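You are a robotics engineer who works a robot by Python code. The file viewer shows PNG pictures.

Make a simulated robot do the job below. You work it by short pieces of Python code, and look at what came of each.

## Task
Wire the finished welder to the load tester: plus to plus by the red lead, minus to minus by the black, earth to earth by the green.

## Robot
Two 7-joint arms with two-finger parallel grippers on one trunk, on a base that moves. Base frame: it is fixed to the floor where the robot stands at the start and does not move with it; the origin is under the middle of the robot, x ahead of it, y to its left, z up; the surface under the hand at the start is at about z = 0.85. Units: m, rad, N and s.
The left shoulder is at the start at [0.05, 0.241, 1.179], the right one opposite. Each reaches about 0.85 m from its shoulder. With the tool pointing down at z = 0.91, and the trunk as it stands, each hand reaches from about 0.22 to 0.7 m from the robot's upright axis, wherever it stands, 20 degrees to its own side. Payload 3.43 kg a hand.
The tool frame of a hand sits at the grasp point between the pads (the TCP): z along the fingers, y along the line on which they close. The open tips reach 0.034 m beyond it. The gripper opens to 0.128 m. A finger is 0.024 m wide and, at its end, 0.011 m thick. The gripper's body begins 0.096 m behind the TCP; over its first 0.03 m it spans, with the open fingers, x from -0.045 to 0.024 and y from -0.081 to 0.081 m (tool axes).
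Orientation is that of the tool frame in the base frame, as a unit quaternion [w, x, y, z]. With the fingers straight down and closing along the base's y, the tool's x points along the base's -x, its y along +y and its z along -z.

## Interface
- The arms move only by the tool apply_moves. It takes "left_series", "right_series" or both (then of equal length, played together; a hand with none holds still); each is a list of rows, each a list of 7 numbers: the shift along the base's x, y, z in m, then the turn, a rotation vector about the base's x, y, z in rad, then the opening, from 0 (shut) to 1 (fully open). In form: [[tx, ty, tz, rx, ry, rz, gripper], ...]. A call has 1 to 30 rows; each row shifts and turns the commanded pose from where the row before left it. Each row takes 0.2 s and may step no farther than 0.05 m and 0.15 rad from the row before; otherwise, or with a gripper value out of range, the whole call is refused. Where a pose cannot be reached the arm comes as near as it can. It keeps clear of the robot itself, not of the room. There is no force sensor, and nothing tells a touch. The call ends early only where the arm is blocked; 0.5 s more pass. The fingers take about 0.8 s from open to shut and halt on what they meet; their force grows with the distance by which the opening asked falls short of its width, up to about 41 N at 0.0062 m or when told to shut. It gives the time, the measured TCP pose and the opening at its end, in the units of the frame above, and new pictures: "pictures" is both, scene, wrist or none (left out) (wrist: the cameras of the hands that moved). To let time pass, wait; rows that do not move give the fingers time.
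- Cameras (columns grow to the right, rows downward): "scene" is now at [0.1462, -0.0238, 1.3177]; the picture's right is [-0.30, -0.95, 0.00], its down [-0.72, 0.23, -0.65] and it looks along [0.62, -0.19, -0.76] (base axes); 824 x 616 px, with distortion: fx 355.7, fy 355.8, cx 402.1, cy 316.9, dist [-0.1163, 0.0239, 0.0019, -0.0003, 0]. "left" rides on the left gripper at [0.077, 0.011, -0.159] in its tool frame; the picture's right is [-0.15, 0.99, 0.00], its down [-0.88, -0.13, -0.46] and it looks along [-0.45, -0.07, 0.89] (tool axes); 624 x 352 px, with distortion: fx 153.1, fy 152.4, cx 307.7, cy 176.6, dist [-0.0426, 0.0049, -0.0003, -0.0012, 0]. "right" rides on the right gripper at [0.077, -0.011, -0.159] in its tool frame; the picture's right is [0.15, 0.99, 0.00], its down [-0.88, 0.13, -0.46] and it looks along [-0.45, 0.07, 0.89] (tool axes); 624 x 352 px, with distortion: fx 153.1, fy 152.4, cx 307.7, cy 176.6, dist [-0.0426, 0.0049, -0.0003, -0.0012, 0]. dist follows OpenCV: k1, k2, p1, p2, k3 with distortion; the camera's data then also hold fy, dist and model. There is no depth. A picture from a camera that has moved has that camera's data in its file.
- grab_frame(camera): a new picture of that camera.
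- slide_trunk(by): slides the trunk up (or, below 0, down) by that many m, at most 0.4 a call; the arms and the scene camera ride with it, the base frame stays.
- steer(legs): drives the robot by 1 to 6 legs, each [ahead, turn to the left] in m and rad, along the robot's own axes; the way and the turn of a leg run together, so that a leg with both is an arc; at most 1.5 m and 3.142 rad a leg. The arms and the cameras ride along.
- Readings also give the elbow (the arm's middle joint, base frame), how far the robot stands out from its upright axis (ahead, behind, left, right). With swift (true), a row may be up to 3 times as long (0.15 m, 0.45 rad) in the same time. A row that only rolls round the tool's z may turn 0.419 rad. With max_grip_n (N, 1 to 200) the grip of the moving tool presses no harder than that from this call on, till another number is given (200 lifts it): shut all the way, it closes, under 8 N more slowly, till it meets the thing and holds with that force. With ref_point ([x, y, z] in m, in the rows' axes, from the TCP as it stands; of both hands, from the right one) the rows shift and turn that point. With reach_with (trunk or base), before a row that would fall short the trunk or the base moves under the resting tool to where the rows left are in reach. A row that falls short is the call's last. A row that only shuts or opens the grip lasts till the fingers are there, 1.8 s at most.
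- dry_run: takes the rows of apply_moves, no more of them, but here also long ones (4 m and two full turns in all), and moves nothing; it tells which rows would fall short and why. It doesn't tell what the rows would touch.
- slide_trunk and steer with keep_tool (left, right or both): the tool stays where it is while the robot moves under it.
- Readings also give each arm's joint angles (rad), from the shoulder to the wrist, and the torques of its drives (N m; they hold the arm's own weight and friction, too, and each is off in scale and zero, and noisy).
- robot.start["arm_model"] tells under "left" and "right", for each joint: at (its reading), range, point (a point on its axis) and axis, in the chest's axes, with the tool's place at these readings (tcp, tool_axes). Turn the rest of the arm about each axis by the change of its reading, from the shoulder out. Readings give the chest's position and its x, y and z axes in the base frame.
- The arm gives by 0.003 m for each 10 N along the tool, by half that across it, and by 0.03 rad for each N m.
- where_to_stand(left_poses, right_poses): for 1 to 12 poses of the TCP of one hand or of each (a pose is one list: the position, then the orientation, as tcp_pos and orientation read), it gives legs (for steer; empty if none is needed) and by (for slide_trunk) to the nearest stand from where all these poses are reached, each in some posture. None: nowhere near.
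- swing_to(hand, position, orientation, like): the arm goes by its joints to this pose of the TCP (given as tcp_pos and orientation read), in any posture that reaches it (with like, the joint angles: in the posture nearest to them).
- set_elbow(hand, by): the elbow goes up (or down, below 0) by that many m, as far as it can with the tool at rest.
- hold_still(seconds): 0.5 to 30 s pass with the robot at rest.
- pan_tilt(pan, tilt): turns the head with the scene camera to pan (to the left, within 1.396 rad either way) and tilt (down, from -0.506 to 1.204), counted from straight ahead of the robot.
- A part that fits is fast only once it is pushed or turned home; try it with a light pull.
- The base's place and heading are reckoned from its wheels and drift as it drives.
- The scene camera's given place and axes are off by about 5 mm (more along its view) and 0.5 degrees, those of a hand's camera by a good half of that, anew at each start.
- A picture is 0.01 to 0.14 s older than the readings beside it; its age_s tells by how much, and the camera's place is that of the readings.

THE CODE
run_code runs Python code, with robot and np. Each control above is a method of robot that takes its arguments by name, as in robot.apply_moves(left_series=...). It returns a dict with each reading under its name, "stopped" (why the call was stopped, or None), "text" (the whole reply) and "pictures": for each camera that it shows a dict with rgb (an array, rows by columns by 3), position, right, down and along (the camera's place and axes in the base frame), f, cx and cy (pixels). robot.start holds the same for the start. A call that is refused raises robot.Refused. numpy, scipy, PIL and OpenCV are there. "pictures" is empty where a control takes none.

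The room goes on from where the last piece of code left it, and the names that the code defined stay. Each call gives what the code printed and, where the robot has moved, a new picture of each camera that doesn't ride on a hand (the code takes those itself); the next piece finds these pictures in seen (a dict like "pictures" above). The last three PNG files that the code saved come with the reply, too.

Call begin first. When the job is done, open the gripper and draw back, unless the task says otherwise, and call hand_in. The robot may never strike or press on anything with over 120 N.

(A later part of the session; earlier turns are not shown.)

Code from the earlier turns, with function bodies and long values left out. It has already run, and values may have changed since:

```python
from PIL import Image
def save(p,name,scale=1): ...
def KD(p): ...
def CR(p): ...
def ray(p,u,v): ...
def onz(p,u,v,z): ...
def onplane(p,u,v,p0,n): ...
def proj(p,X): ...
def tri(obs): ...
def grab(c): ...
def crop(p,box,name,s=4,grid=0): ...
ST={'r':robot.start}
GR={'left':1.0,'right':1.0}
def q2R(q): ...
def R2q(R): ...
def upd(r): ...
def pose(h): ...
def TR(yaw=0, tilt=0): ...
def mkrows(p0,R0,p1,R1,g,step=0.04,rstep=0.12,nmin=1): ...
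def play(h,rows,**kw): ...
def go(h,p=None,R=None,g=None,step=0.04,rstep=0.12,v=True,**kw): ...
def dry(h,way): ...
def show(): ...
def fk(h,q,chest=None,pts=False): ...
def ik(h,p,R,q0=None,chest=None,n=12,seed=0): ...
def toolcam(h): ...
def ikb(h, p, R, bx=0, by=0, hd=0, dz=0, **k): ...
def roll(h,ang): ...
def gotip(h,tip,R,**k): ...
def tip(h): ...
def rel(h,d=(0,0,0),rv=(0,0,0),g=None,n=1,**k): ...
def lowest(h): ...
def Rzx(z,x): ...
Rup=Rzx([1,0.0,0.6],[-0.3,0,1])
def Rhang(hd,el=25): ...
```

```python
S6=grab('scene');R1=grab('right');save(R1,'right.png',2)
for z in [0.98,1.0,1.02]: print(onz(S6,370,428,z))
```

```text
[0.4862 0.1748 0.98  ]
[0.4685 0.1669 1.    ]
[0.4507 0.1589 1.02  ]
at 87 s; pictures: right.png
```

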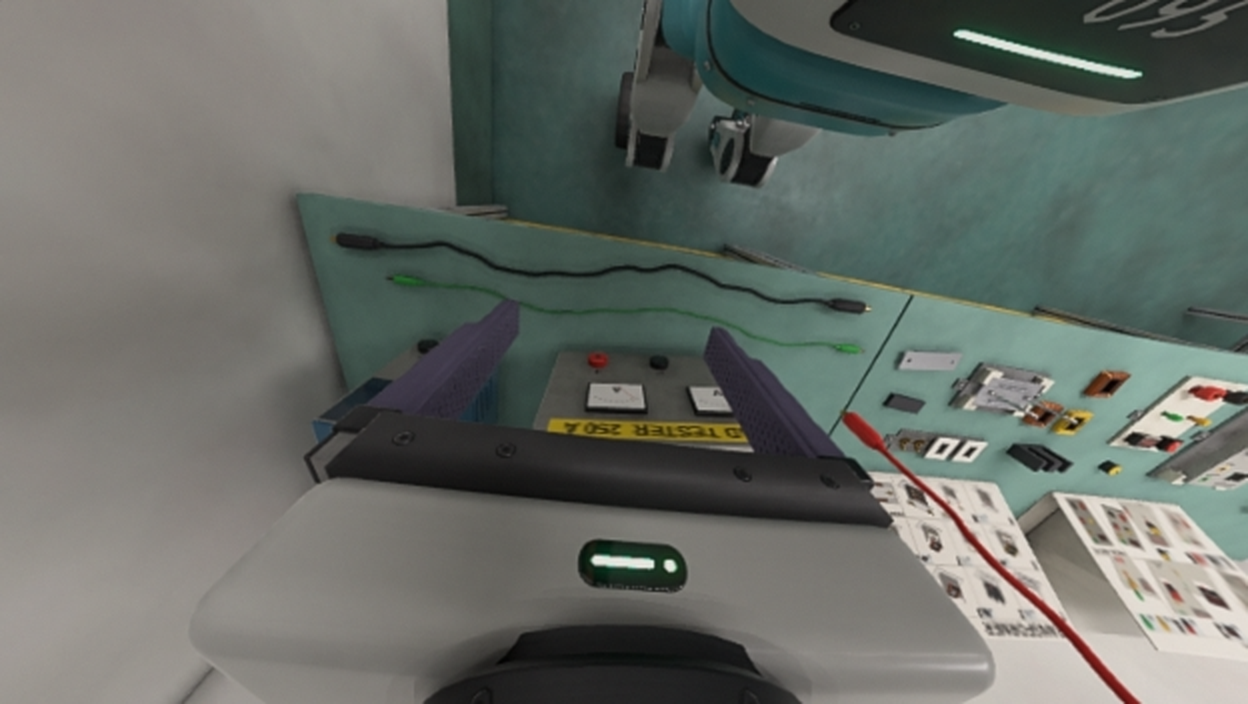

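```python
print(tri([(S6,370,428),(R1,421,206)]),tri([(S6,366.5,381),(R1,442,225)]))
print(dry('left',[([0.30,0.13,1.84],Rup)]))
Rh=Rhang(70)
for o in ik('right',np.array([0.37,0.02,1.10]),Rh,q0=ST['r']['right_joint angles'],n=10):print(o)
print(dry('right',[([0.34,-0.1,1.18],TR(-60,0)),([0.34,-0.05,1.16],TR(-110,0)),([0.36,-0.0,1.12],Rh)]))
```

```text
(array([0.4699, 0.1675, 0.9981]), [0.00025738149727110363, 0.0002573814972709128]) (array([0.4668, 0.1667, 1.0788]), [0.0008637079738579713, 0.0008637079738578868])
every row is in reach
(np.float64(0.0), 0.10589381398603548, array([-0.8132,  2.3827,  0.8543,  2.4074,  0.0987, -0.1485, -1.3213]), array([ 0.2277, -0.443 ,  1.3302]))
(np.float64(0.0), 0.10568125554759389, array([ 1.9726,  0.8993, -1.9044,  2.4076,  1.0412, -0.3269, -2.384 ]), array([ 0.2413, -0.4716,  1.2532]))
(np.float64(0.0), 0.1053006582447713, array([ 0.9378,  0.7246, -0.7988,  2.408 , -1.9382,  1.008 ,  0.2501]), array([ 0.2507, -0.4355,  1.0463]))
(np.float64(0.0), 0.10529166788773114, array([ 1.1655,  0.8467, -1.0469,  2.408 , -1.9238,  0.8139,  0.3425]), array([ 0.2522, -0.4615,  1.1011]))
(np.float64(0.0), 0.10529166711313387, array([ 1.1655,  0.8467, -1.0468,  2.408 , -1.9238,  0.814 ,  0.3425]), array([ 0.2522, -0.4615,  1.1011]))
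(np.float64(0.0), 0.10529166700258186, array([ 1.1655,  0.8467, -1.0468,  2.408 , -1.9238,  0.814 ,  0.3425]), array([ 0.2522, -0.4615,  1.1011]))
(np.float64(0.0), 0.10498511738450533, array([-0.7075,  2.4606,  0.7361,  2.408 ,  2.5814,  0.1768,  2.5263]), array([ 0.2211, -0.4253,  1.3579]))
(np.float64(0.366), 0.050000000000000266, array([ 0.0322,  2.5156,  0.7421,  2.4633, -2.8123, -0.1821, -2.952 ]), array([ 0.0542, -0.4107,  1.4375]))
(np.float64(0.366), 0.050000000000000266, array([ 0.0322,  2.5156,  0.7421,  2.4633, -2.8123, -0.1821, -2.952 ]), array([ 0.0542, -0.4107,  1.4375]))
(np.float64(0.463), 0.050000000000000266, array([ 2.0159, -0.3514,  2.5156,  0.0849, -1.7276, -1.9571, -2.952 ]), array([ 0.3221, -0.1452,  1.2904]))
every row is in reach
at 87 s; pictures: scene
```

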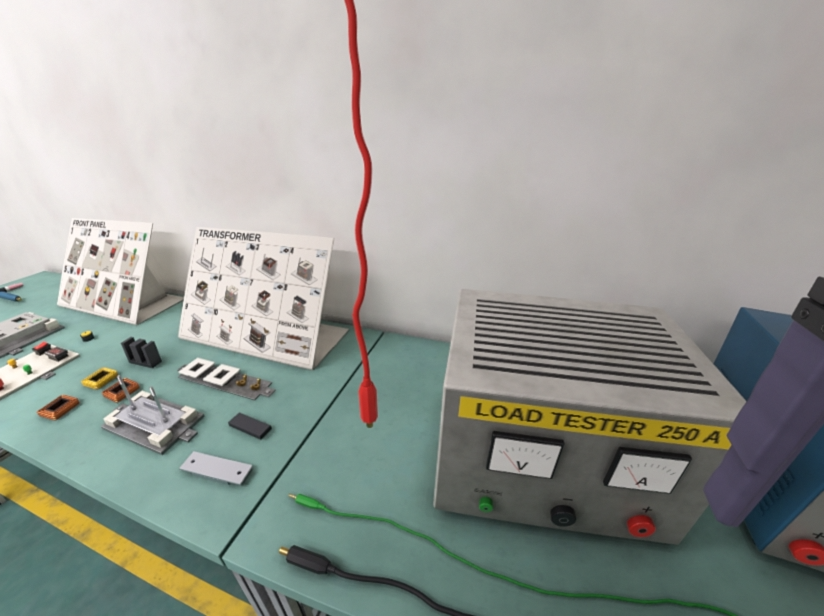

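```python
go('left',[0.30,0.165,1.82],Rup,step=0.004,rstep=0.02)
for p,R in [([0.34,-0.1,1.18],TR(-60,0)),([0.34,-0.05,1.16],TR(-110,0)),([0.355,0.04,1.11],Rh)]:
    go('right',p,R,g=0.5)
r=upd(robot.hold_still(seconds=2))
R2=grab('right');save(R2,'right.png',2);show()
```

```text
left at [0.3003 0.1637 1.8221] err [ 0.0003 -0.0013  0.0021] rot err [0.1562 0.2972 0.0433] open 0.0192
right at [ 0.3407 -0.0989  1.1796] err [ 0.0007  0.0011 -0.0004] rot err [-0.2977  0.1719 -0.2572] open 0.0642
right at [ 0.3389 -0.0522  1.1599] err [-0.0011 -0.0022 -0.0001] rot err [ 0.169  -0.4411  0.0497] open 0.0642
right at [0.3536 0.0405 1.1094] err [-0.0014  0.0005 -0.0006] rot err [-0.2004  0.1212  0.1576] open 0.0642
stopped None
time 99.9
left_tcp_pos [0.3004, 0.1639, 1.8219]
left_orientation [-0.001, 0.495, -0.001, 0.869]
left_opening 0.0192
left_joint angles [2.798, 0.375, -1.094, 1.171, -2.344, 1.328, 0.688]
left_joint torques [3.74, -0.09, 0.5, -2.8, -0.73, -1.37, 0.06]
left_elbow [0.1402, 0.3393, 1.4613]
right_tcp_pos [0.3539, 0.0404, 1.1094]
right_orientation [-0.307, 0.692, 0.485, 0.439]
right_opening 0.0642
right_joint angles [1.983, 0.815, -1.852, 2.429, -2.218, 0.398, 0.956]
right_joint torques [8.98, -1.44, 6.99, -1.93, -0.33, -0.61, 0.01]
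right_elbow [0.2561, -0.4547, 1.2623]
trunk travel left (down, up) [-0.35, 0.051]
robot x, y, heading [-0.0002, 0.0037, 0.003]
stands out [0.409, 0.28, 0.412, 0.519]
chest position [-0.0008, 0.0013, 1.1778]
head pan, tilt [0.302, 0.497]
at 100 s; pictures: scene, right.png
```

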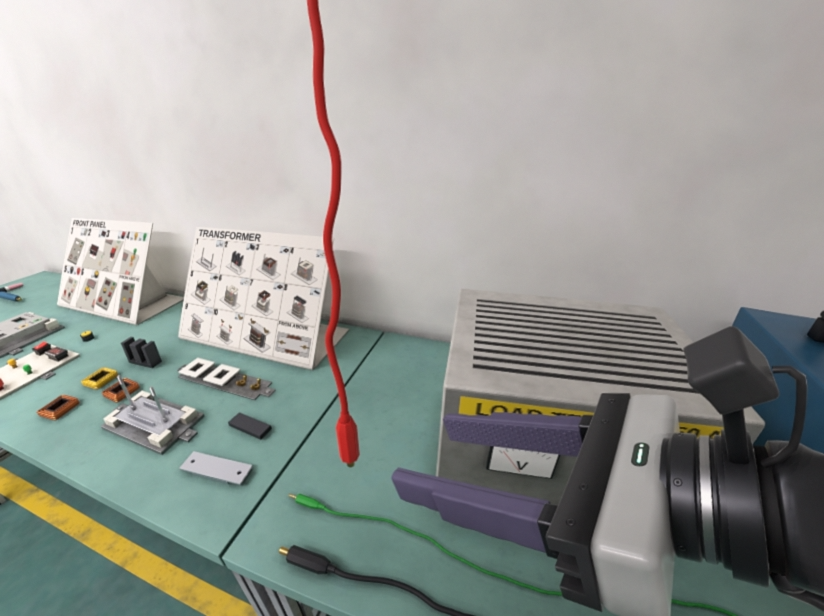

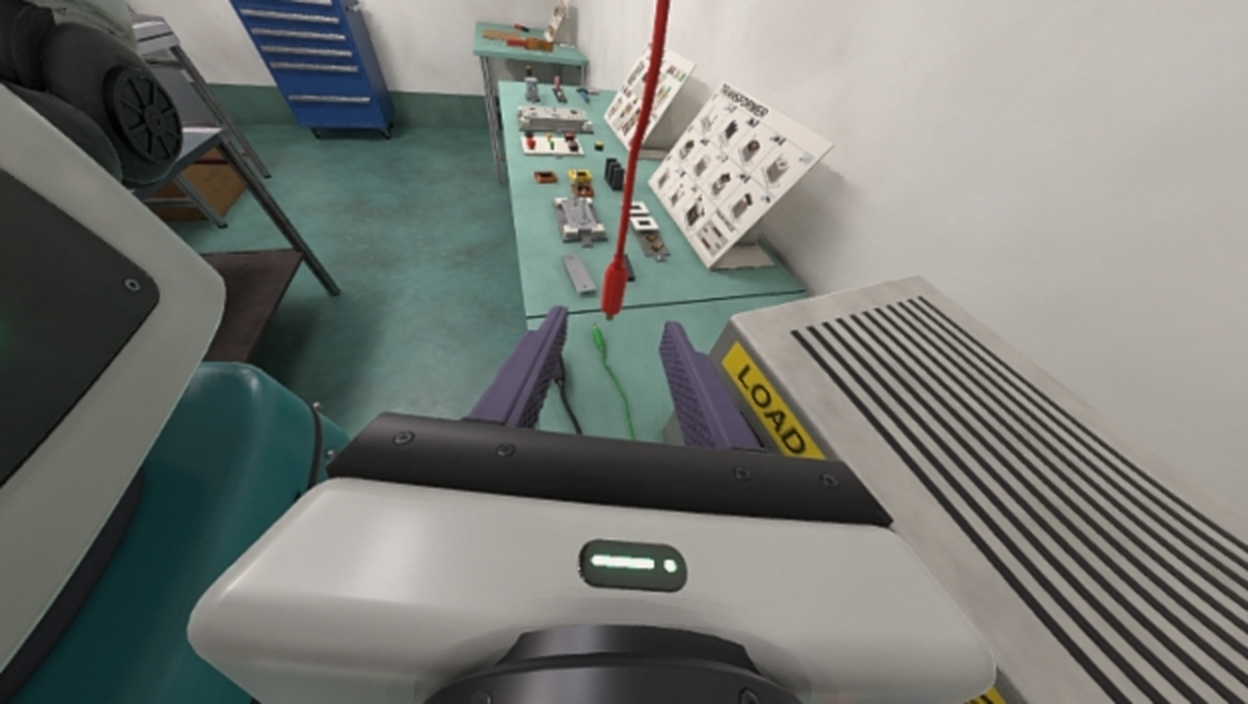

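```python
S7=grab('scene')
crop(S7,(310,395,390,475),'a.png',10,10);crop(R2,(270,105,350,185),'b.png',10,10)
print(tri([(S7,351.5,467),(R2,304.5,160)]),tri([(S7,345.5,416),(R2,310,129)]))
```

```text
(array([0.3989, 0.1619, 1.002 ]), [0.0031651107052308248, 0.0031651107052310455]) (array([0.3995, 0.1627, 1.083 ]), [0.002372077804867017, 0.0023720778048670395])
at 100 s; pictures: a.png, b.png
```

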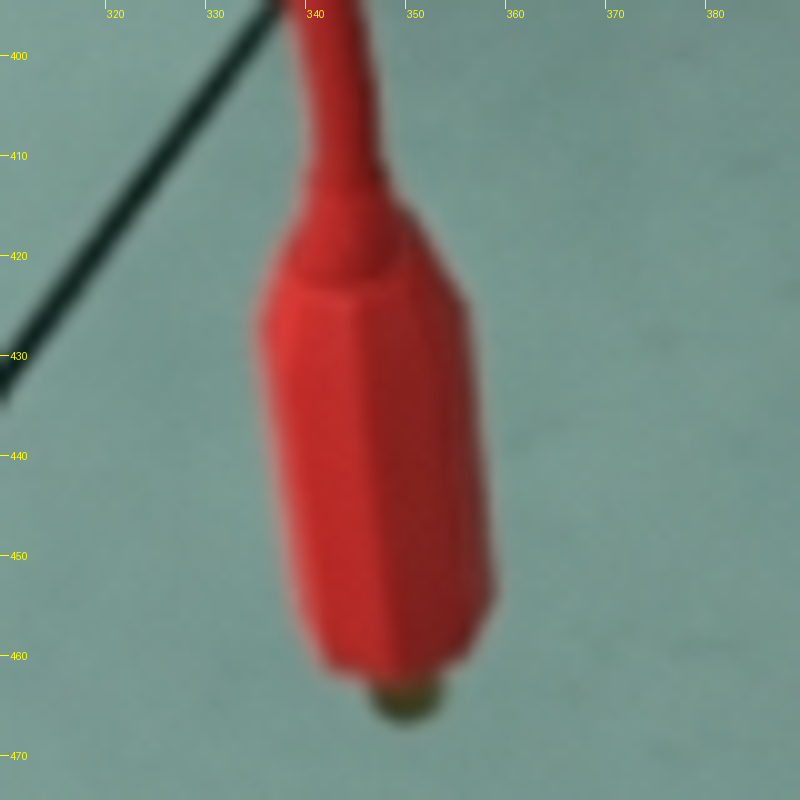

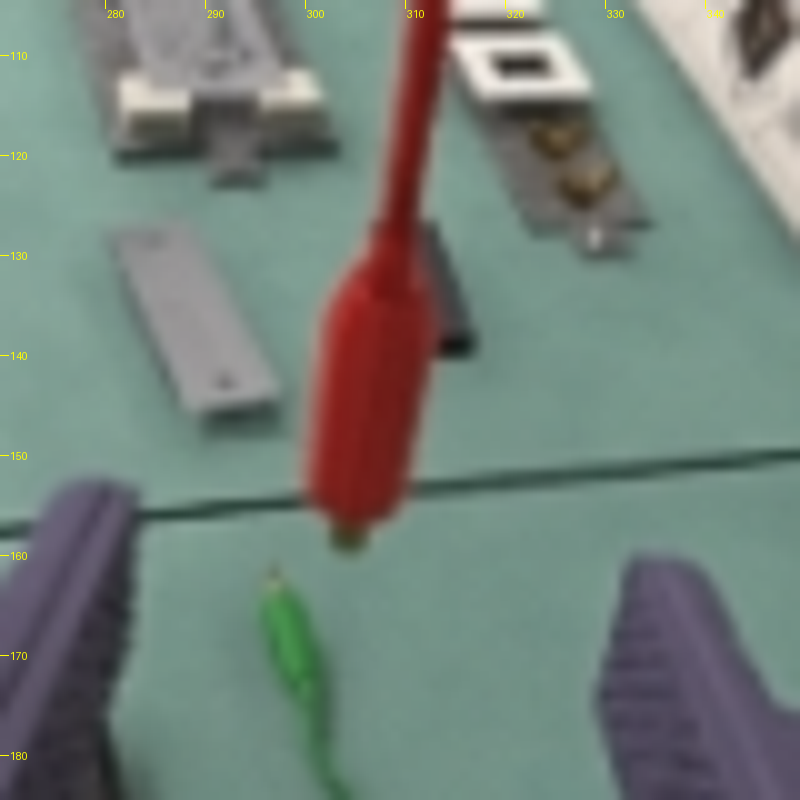

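```python
G=np.array([0.399,0.162,1.046])
go('right',G-0.06*Rh[:,2],Rh,step=0.02)
go('right',G-0.018*Rh[:,2],Rh,step=0.01)
R2=grab('right');S7=grab('scene')
crop(S7,(300,385,420,505),'a.png',7,10);crop(R2,(250,105,370,225),'b.png',7,10)
print(proj(R2,G),proj(S7,G))
```

```text
right at [0.3808 0.113  1.0713] err [ 0.0004  0.0021 -0.0001] rot err [ 0.2454 -0.0711  0.1843] open 0.0642
right at [0.3943 0.1446 1.0543] err [ 0.0009 -0.0021  0.0007] rot err [-0.3773 -0.2388  0.0148] open 0.0642
[[307.6    166.3538]] [[348.945  444.0229]]
at 103 s; pictures: scene, a.png, b.png
```

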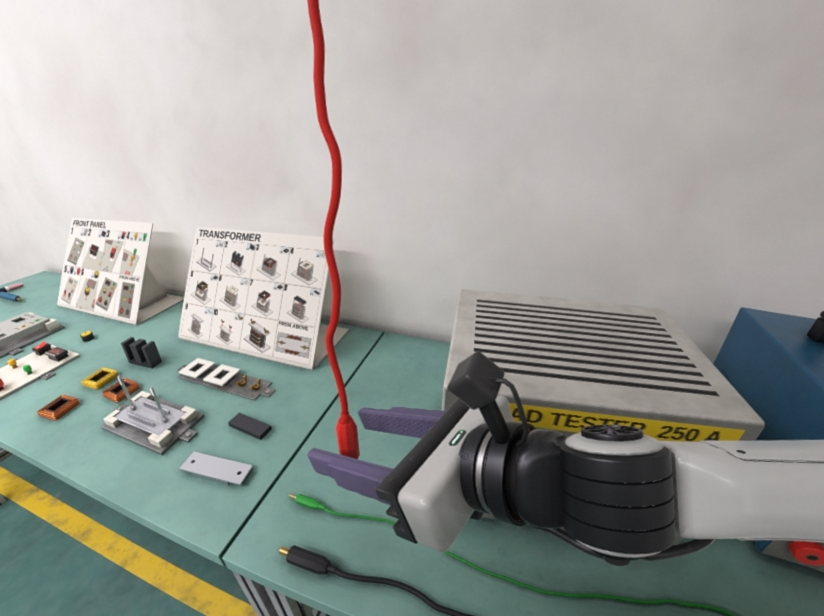

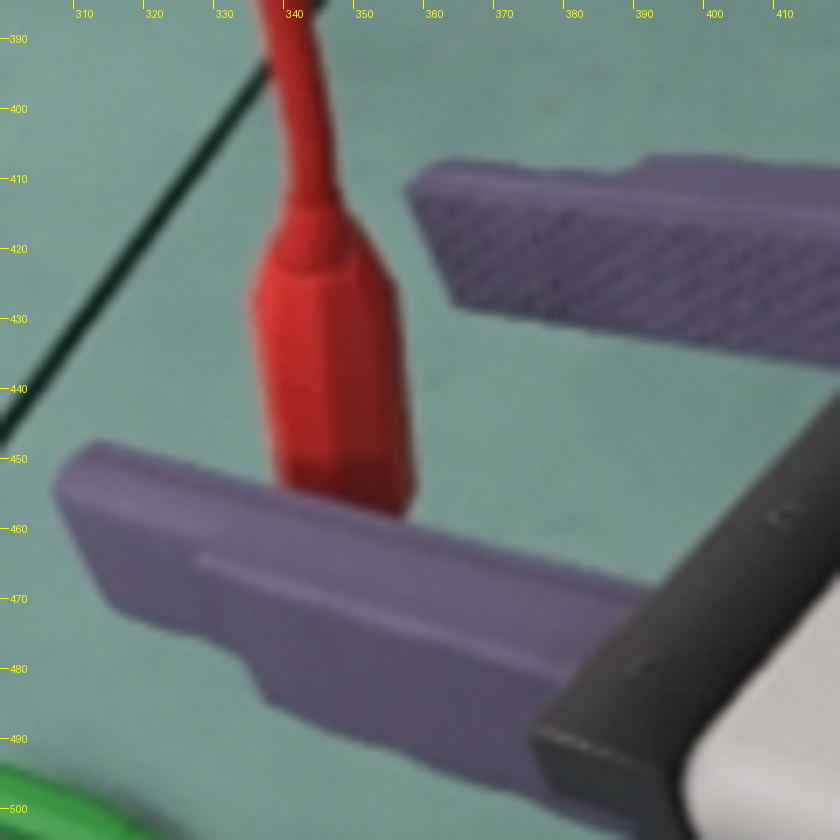

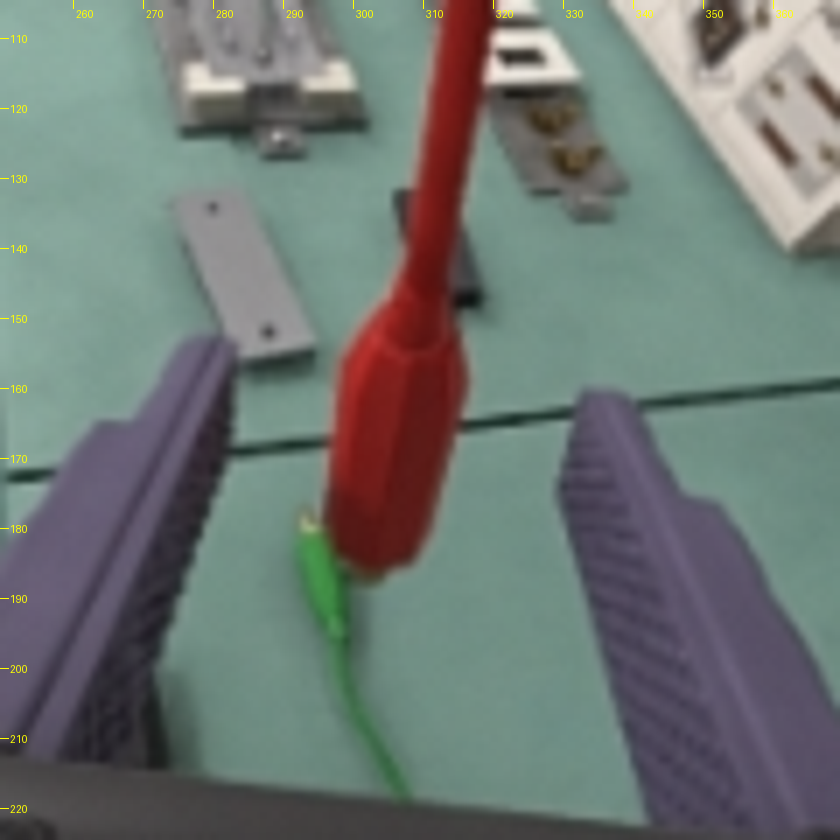

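```python
rel('right',g=0.22,n=2)
r=rel('right',g=0.0,max_grip_n=200);print(r['right_opening'])
R2=grab('right');S7=grab('scene')
crop(S7,(300,385,420,505),'a.png',7,10);crop(R2,(250,105,370,225),'b.png',7,10)
Rl1=Rzx([1,0.1,0.1],[0,0.3,1])
Rl2=Rzx([1,0.0,-0.6],[0,0.9,0.4])
print(dry('left',[([0.36,0.27,1.62],Rl1),([0.48,0.42,1.35],Rl2),([0.48,0.42,1.2],TR(-90,0))]))
```

```text
0.0206
every row is in reach
at 105 s; pictures: scene, a.png, b.png
```

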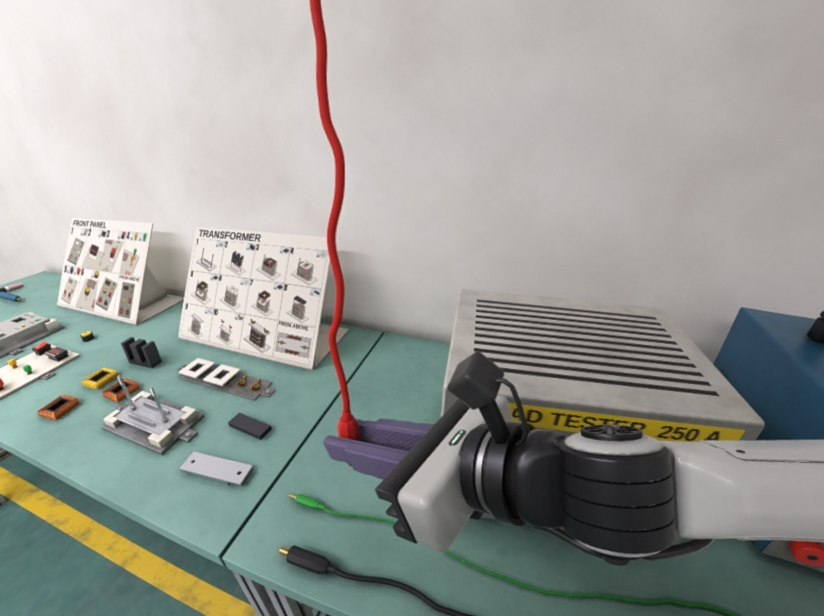

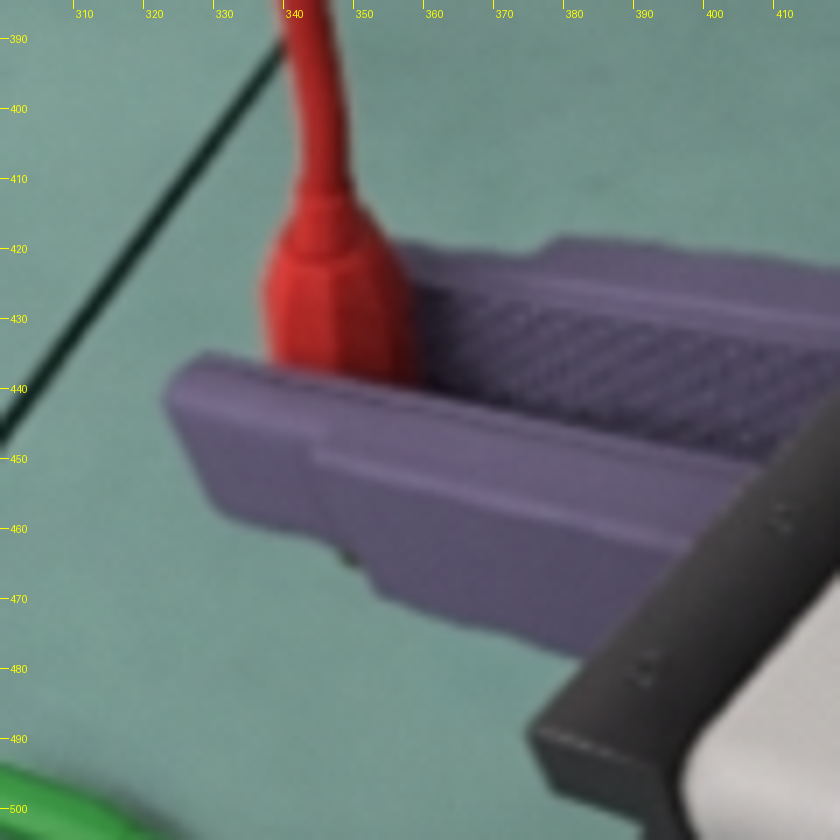

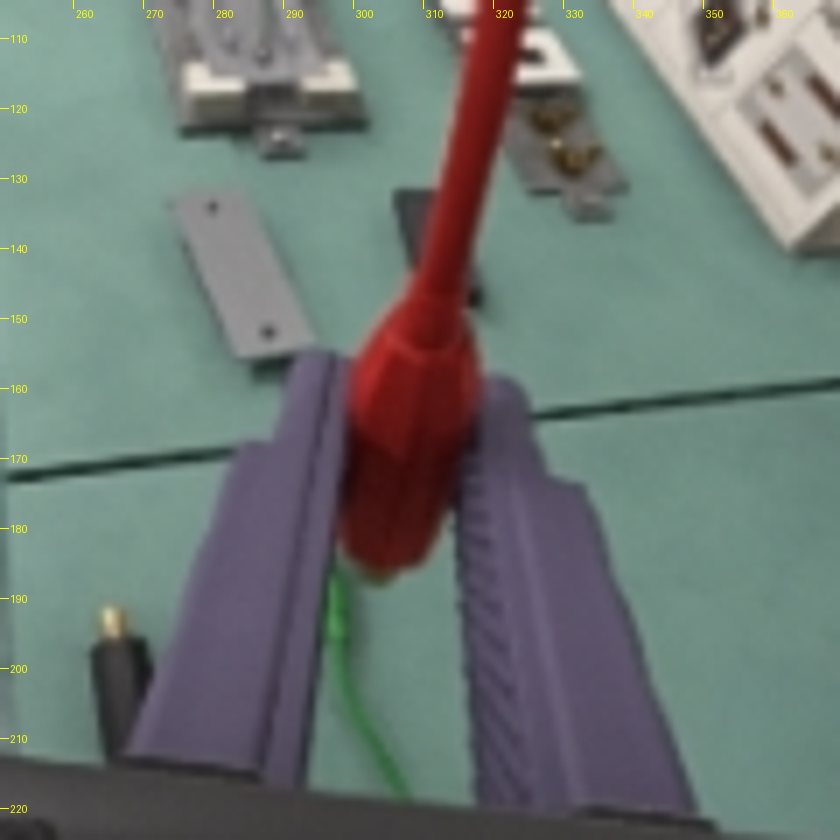

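```python
def go2(pl,Rl,pr,Rr,step=0.025,rstep=0.1,**kw):
    a=pose('left');b=pose('right')
    if pl is None: pl,Rl=a
    if pr is None: pr,Rr=b
    n=max(len(mkrows(*a,pl,Rl,0,step,rstep)),len(mkrows(*b,pr,Rr,0,step,rstep)))
    A=mkrows(*a,pl,Rl,GR['left'],1,1,n);B=mkrows(*b,pr,Rr,GR['right'],1,1,n)
    for i in range(0,n,30):
        r=upd(robot.apply_moves(left_series=A[i:i+30],right_series=B[i:i+30],**kw))
        if r.get('stopped'):break
    print('L',pose('left')[0],r['left_opening'],'R',pose('right')[0],r['right_opening'])
    return r
print(dry('right',[([0.37,0.0,1.08],TR(-110,-30)),([0.37,-0.2,1.05],TR(-110,10)),([0.37,-0.3,1.03],TR(-50,20)),([0.37,-0.3,1.03],TR(0,25))]))
go2([0.38,0.27,1.62],Rl1,None,None)
go2([0.45,0.33,1.38],Rl2,[0.37,0.0,1.08],TR(-110,-40))
r=upd(robot.pan_tilt(pan=0.1,tilt=0.55))
```

```text
every row is in reach
L [0.3782 0.2682 1.6213] 0.0192 R [0.3944 0.1442 1.0543] 0.0206
L [0.451  0.3311 1.3795] 0.0192 R [0.3695 0.0025 1.0797] 0.0206
at 112 s; pictures: scene
```

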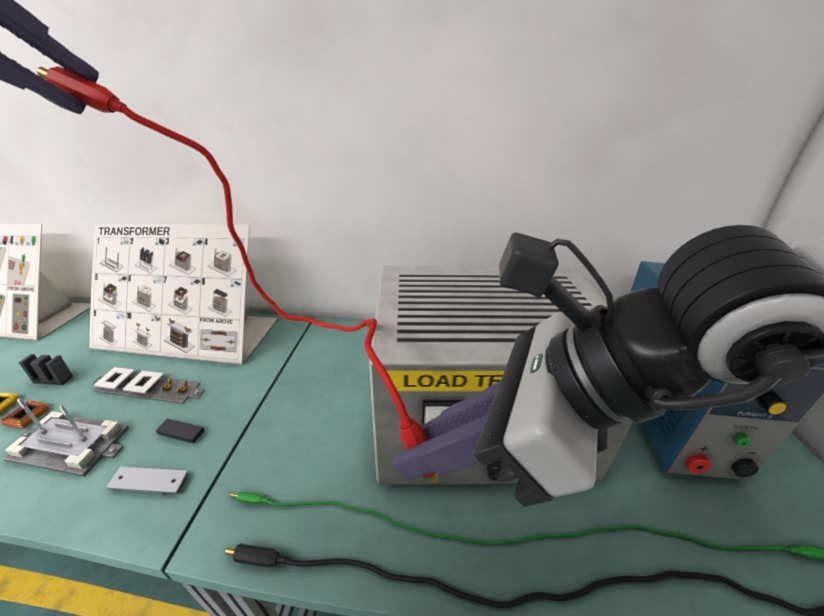

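```python
go2([0.42,0.32,1.25],Rzx([0.5,0,-1],[0,1,0]),[0.36,-0.2,1.05],TR(-110,10))
go2([0.40,0.25,1.15],TR(-90,5),[0.37,-0.3,1.03],TR(-50,20))
go2([0.38,0.18,1.12],TR(-90,5),[0.38,-0.32,1.02],TR(0,25))
r=upd(robot.pan_tilt(pan=-0.2,tilt=0.7))
R3=grab('right');save(R3,'right.png',2);show()
```

```text
L [0.4219 0.3189 1.2492] 0.0192 R [ 0.3595 -0.2016  1.0508] 0.0206
L [0.3976 0.2516 1.1502] 0.0192 R [ 0.3704 -0.2998  1.0273] 0.0206
L [0.3818 0.1789 1.1194] 0.0192 R [ 0.3808 -0.3185  1.0216] 0.0206
stopped None
time 120.5
left_tcp_pos [0.3821, 0.1789, 1.1194]
left_orientation [0.033, 0.709, 0.704, -0.031]
left_opening 0.0192
left_joint angles [2.058, 0.843, -1.571, 1.943, -1.094, 1.703, 2.723]
left_joint torques [8.59, -1.1, 3.99, -2.5, -0.03, -0.18, 0.09]
left_elbow [0.2438, 0.4599, 1.2815]
right_tcp_pos [0.3806, -0.3185, 1.0214]
right_orientation [0.218, 0.002, 0.976, 0.0]
right_opening 0.0206
right_joint angles [2.361, 1.468, -2.142, 2.426, -1.714, 1.4, -2.183]
right_joint torques [5.94, -6.49, 6.96, -1.86, -0.37, -0.31, 0.01]
right_elbow [0.089, -0.5451, 1.2074]
trunk travel left (down, up) [-0.35, 0.051]
robot x, y, heading [-0.0002, 0.0037, 0.003]
stands out [0.447, 0.28, 0.518, 0.612]
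chest position [-0.0012, -0.0008, 1.1782]
head pan, tilt [-0.201, 0.7]
at 121 s; pictures: scene, right.png
```

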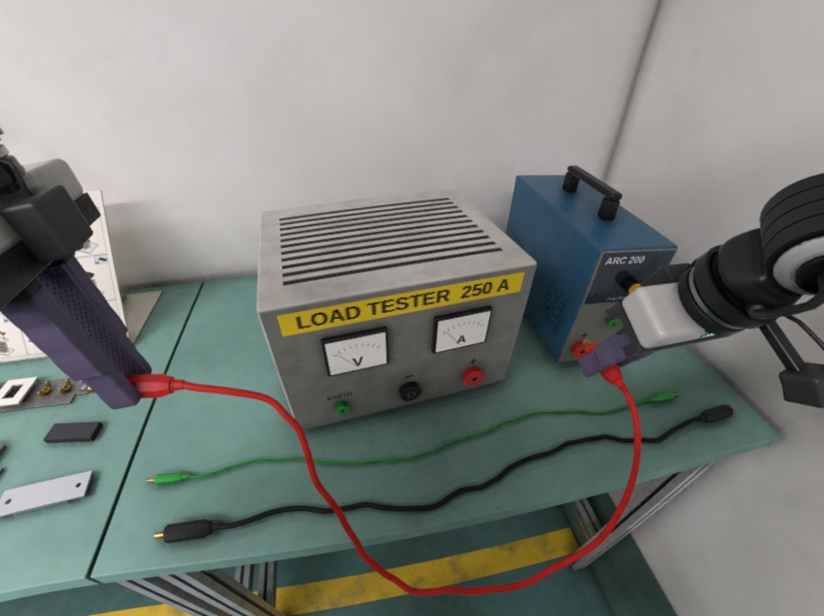

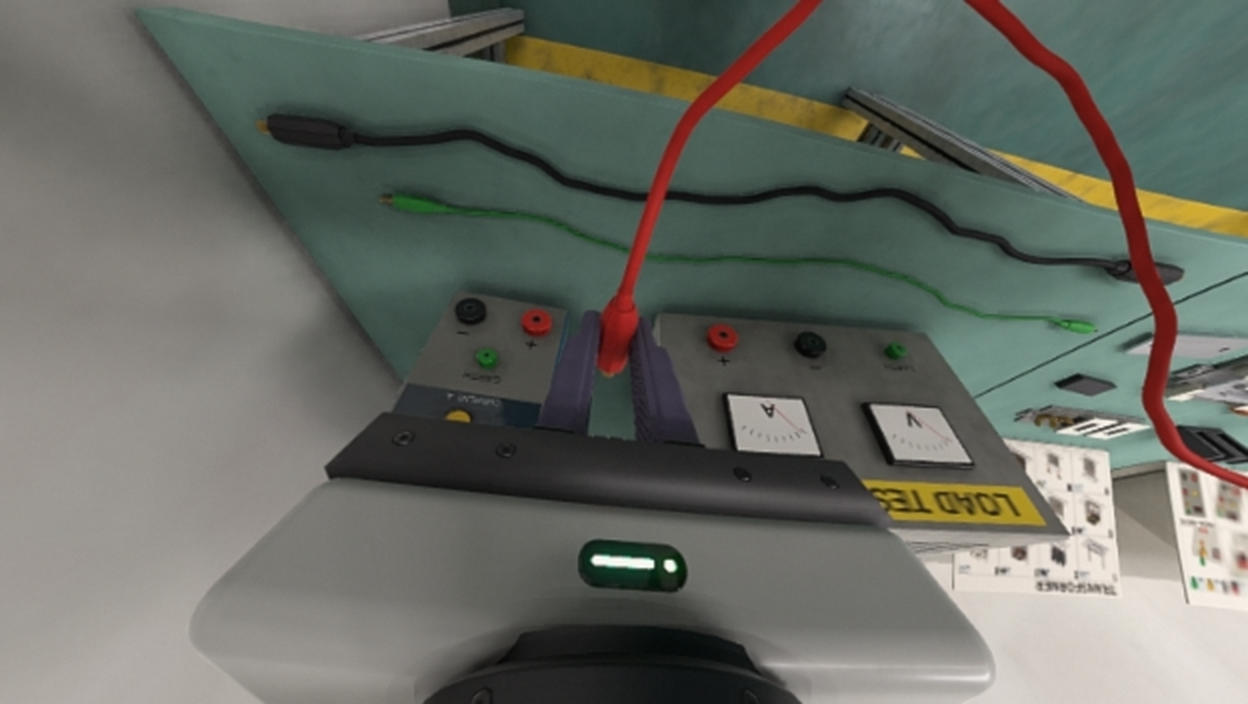

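```python
V=[]
def snap(c):
    r=robot.grab_frame(camera=c);p=dict(r['pictures'][c]);p['cam']=c
    if c!='scene': p['tool']=pose(c)
    return p
V.append(snap('right'));V.append(snap('scene'))
for p,R in [([0.38,-0.42,1.02],TR(0,25)),([0.40,-0.42,0.95],TR(-10,35)),([0.39,-0.33,0.96],TR(-30,30)),([0.39,-0.2,0.96],TR(5,30)),([0.38,-0.12,1.0],TR(-35,25)),([0.38,-0.25,1.05],TR(20,30))]:
    t=dry('right',[(p,R)])
    if 'every' not in t: print(p,t);continue
    go('right',p,R,step=0.025);upd(robot.hold_still(seconds=0.5));V.append(snap('right'))
    if p[1] in(-0.12,): V.append(snap('scene'))
go('right',[0.36,-0.33,1.0],TR(-30,20),step=0.025)
for pan,tilt in [(-0.55,0.7),(0.15,0.75),(-0.2,0.45)]:
    upd(robot.pan_tilt(pan=pan,tilt=tilt));V.append(snap('scene'))
print(len(V),[v['cam'] for v in V])
def sheet(ps,name,cols=2):
    h=max(p['rgb'].shape[0] for p in ps);w=max(p['rgb'].shape[1] for p in ps)
    im=Image.new('RGB',(w*cols,h*((len(ps)+cols-1)//cols)))
    for i,p in enumerate(ps): im.paste(Image.fromarray(p['rgb']),(w*(i%cols),h*(i//cols)))
    im.save(name)
sheet([v for v in V if v['cam']=='right'][1:],'a.png')
```

```text
right at [ 0.3783 -0.419   1.0204] err [-0.0017  0.001   0.0004] rot err [ 0.0998 -0.07    0.6091] open 0.0206
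right at [ 0.4023 -0.4205  0.9511] err [ 0.0023 -0.0005  0.0011] rot err [0.0763 0.1961 0.2764] open 0.0206
right at [ 0.3908 -0.3303  0.9597] err [ 0.0008 -0.0003 -0.0003] rot err [-0.1084  0.1126 -0.4152] open 0.0206
right at [ 0.3895 -0.2005  0.9595] err [-0.0005 -0.0005 -0.0005] rot err [ 0.4708  0.0838 -0.1252] open 0.0206
right at [ 0.3805 -0.1201  0.9999] err [ 0.0005 -0.0001 -0.0001] rot err [ 0.1549 -0.2368  0.119 ] open 0.0206
right at [ 0.379  -0.2497  1.0505] err [-0.001   0.0003  0.0005] rot err [ 0.1864 -0.2123 -0.5204] open 0.0206
right at [ 0.3596 -0.3311  1.0009] err [-0.0004 -0.0011  0.0009] rot err [-0.0002  0.4513 -0.03  ] open 0.0206
12 ['right', 'scene', 'right', 'right', 'right', 'right', 'right', 'scene', 'right', 'scene', 'scene', 'scene']
at 140 s; pictures: scene, a.png
```

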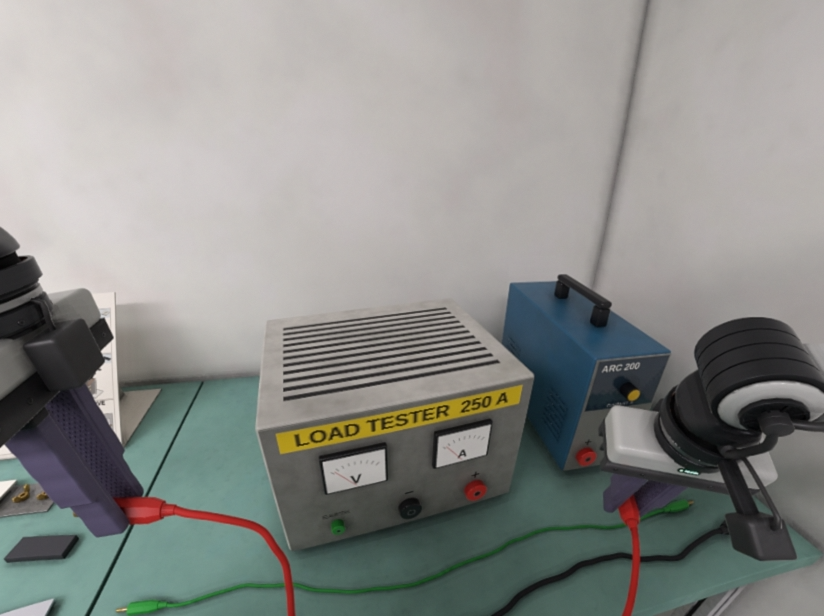

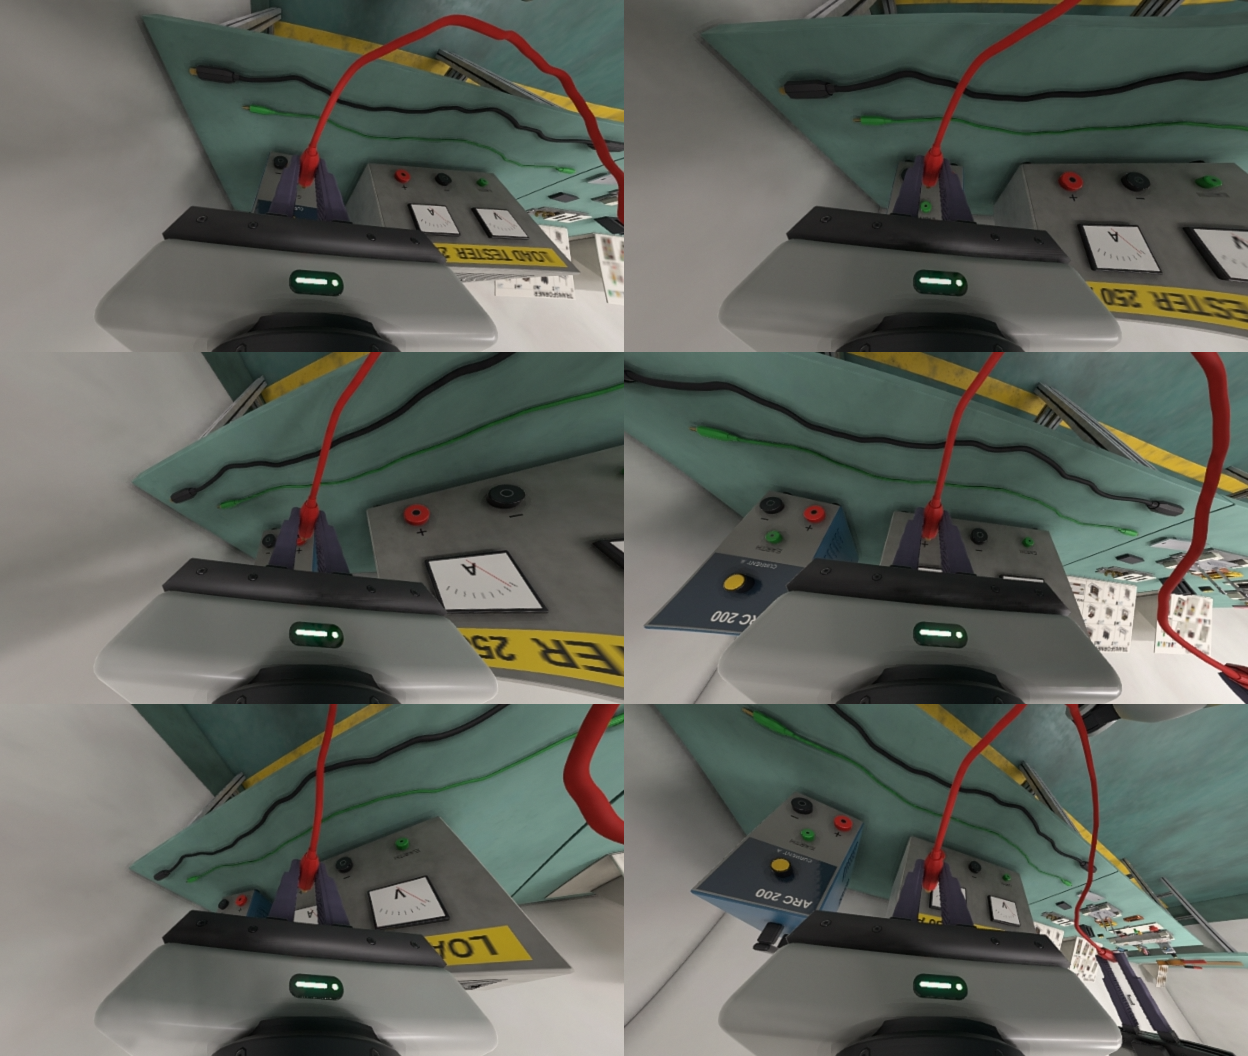

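```python
go('right',[0.36,-0.42,1.02],TR(-30,20),step=0.025)
for p,R in [([0.38,0.16,1.05],TR(-90,30)),([0.39,0.10,1.0],TR(-75,40)),([0.38,0.02,1.0],TR(-95,45)),([0.39,0.14,1.08],TR(-110,25))]:
    t=dry('left',[(p,R)])
    if 'every' not in t: print(p,t);continue
    go('left',p,R,step=0.025);upd(robot.hold_still(seconds=0.5));V.append(snap('left'))
sheet([v for v in V if v['cam']=='left'],'a.png')
crop(V[1],(300,300,660,430),'b.png',4,20)
crop(V[0],(200,130,500,260),'c.png',5,20)
```

```text
right at [ 0.3616 -0.4197  1.0216] err [0.0016 0.0003 0.0016] rot err [0.2008 0.0471 0.2611] open 0.0206
left at [0.3796 0.16   1.0488] err [-0.0004  0.     -0.0012] rot err [-0.2544  0.0573 -0.0993] open 0.0192
left at [0.389  0.0994 1.0019] err [-0.001  -0.0006  0.0019] rot err [-0.0534  0.0254  0.2949] open 0.0192
left at [0.3791 0.0195 0.9993] err [-0.0009 -0.0005 -0.0007] rot err [ 0.215  -0.1611 -0.0271] open 0.0192
left at [0.3917 0.1419 1.0821] err [0.0017 0.0019 0.0021] rot err [-0.2629  0.101   0.3098] open 0.0192
at 150 s; pictures: scene, a.png, b.png, c.png
```

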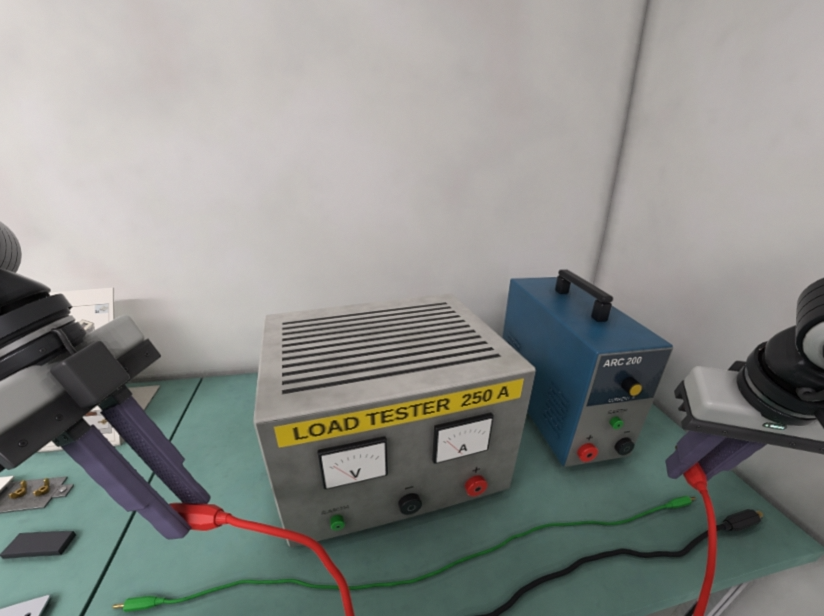

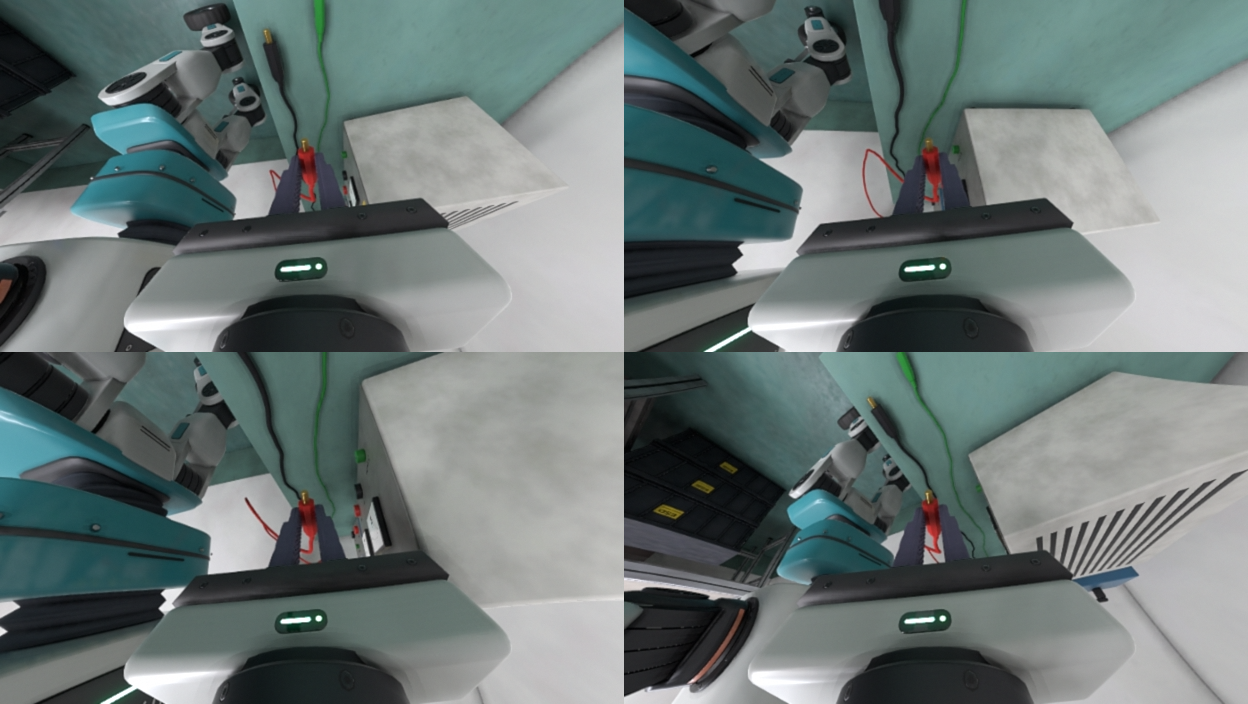

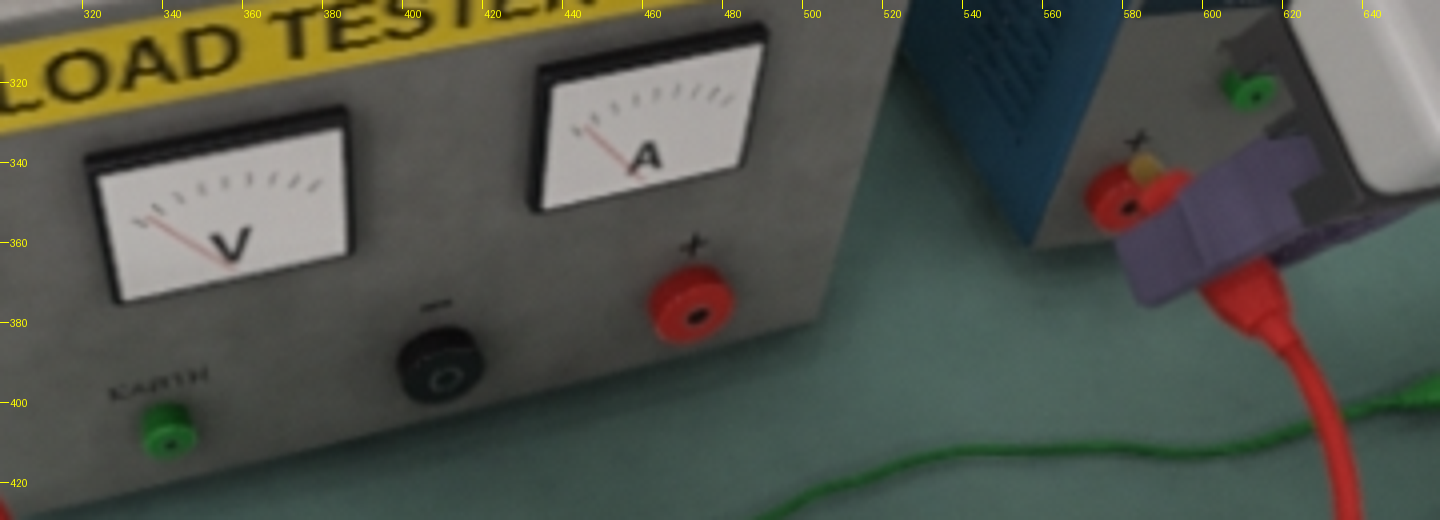

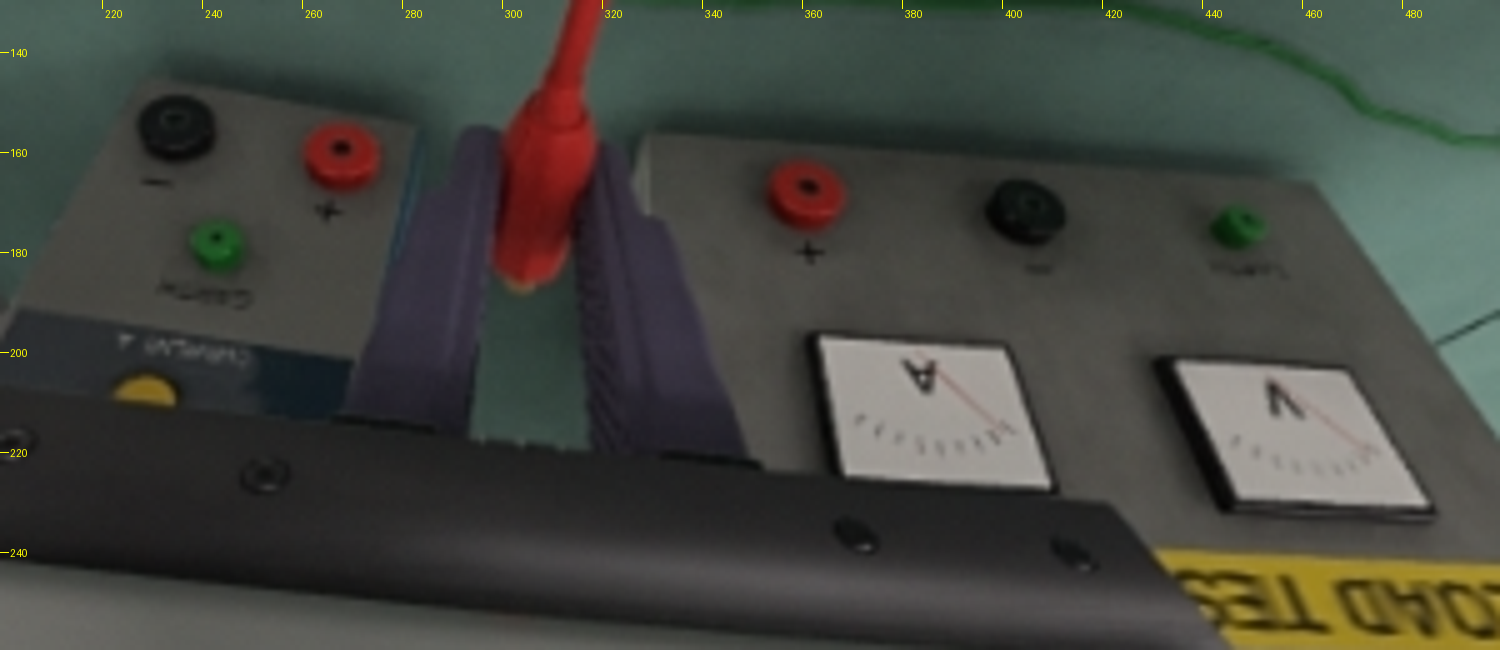

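```python
upd(robot.pan_tilt(pan=-0.35,tilt=0.72));V.append(snap('scene'));REF=len(V)-1
ini={'T+':tri([(V[1],473.5,378.3),(V[0],361,166.8)]),'T-':tri([(V[1],410.5,393.5),(V[0],405.5,170.3)]),'TE':tri([(V[1],342,410),(V[0],448.5,173.5)]),
'W+':tri([(V[1],581.5,351),(V[0],267.3,158.8)]),'WE':tri([(V[1],613.5,323),(V[0],242.5,176.8)]),
'A':tri([(V[1],460.5,338.5),(V[0],383.5,204.5)]),'V':tri([(V[1],357,360),(V[0],456,209)]),'Tp':tri([(V[1],472.5,360),(V[0],361.3,179.7)]),'Wp':tri([(V[1],583,334),(V[0],265,171.3)])}
for k,v in ini.items():print(k,v)
crop(V[REF],(220,220,640,450),'a.png',4,20)
```

```text
T+ (array([ 0.4775, -0.1965,  0.907 ]), [0.0027420644859336768, 0.002742064485933533])
T- (array([ 0.47  , -0.0956,  0.9058]), [0.00290114023211123, 0.002901140232111338])
TE (array([0.4613, 0.0062, 0.9049]), [0.0030491841452499387, 0.003049184145250051])
W+ (array([ 0.4965, -0.4018,  0.9037]), [0.0028473820990118546, 0.002847382099011858])
WE (array([ 0.4921, -0.4367,  0.9641]), [0.0037211661044832096, 0.0037211661044829563])
A (array([ 0.4796, -0.1657,  0.9948]), [0.00329866838805733, 0.003298668388057195])
V (array([ 0.4666, -0.0233,  0.9953]), [0.004262514971492429, 0.00426251497149271])
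Tp (array([ 0.4898, -0.1954,  0.9342]), [0.0036250113882104872, 0.003625011388210478])
Wp (array([ 0.5092, -0.4024,  0.9305]), [0.0038524616453158808, 0.0038524616453162485])
at 151 s; pictures: scene, a.png
```

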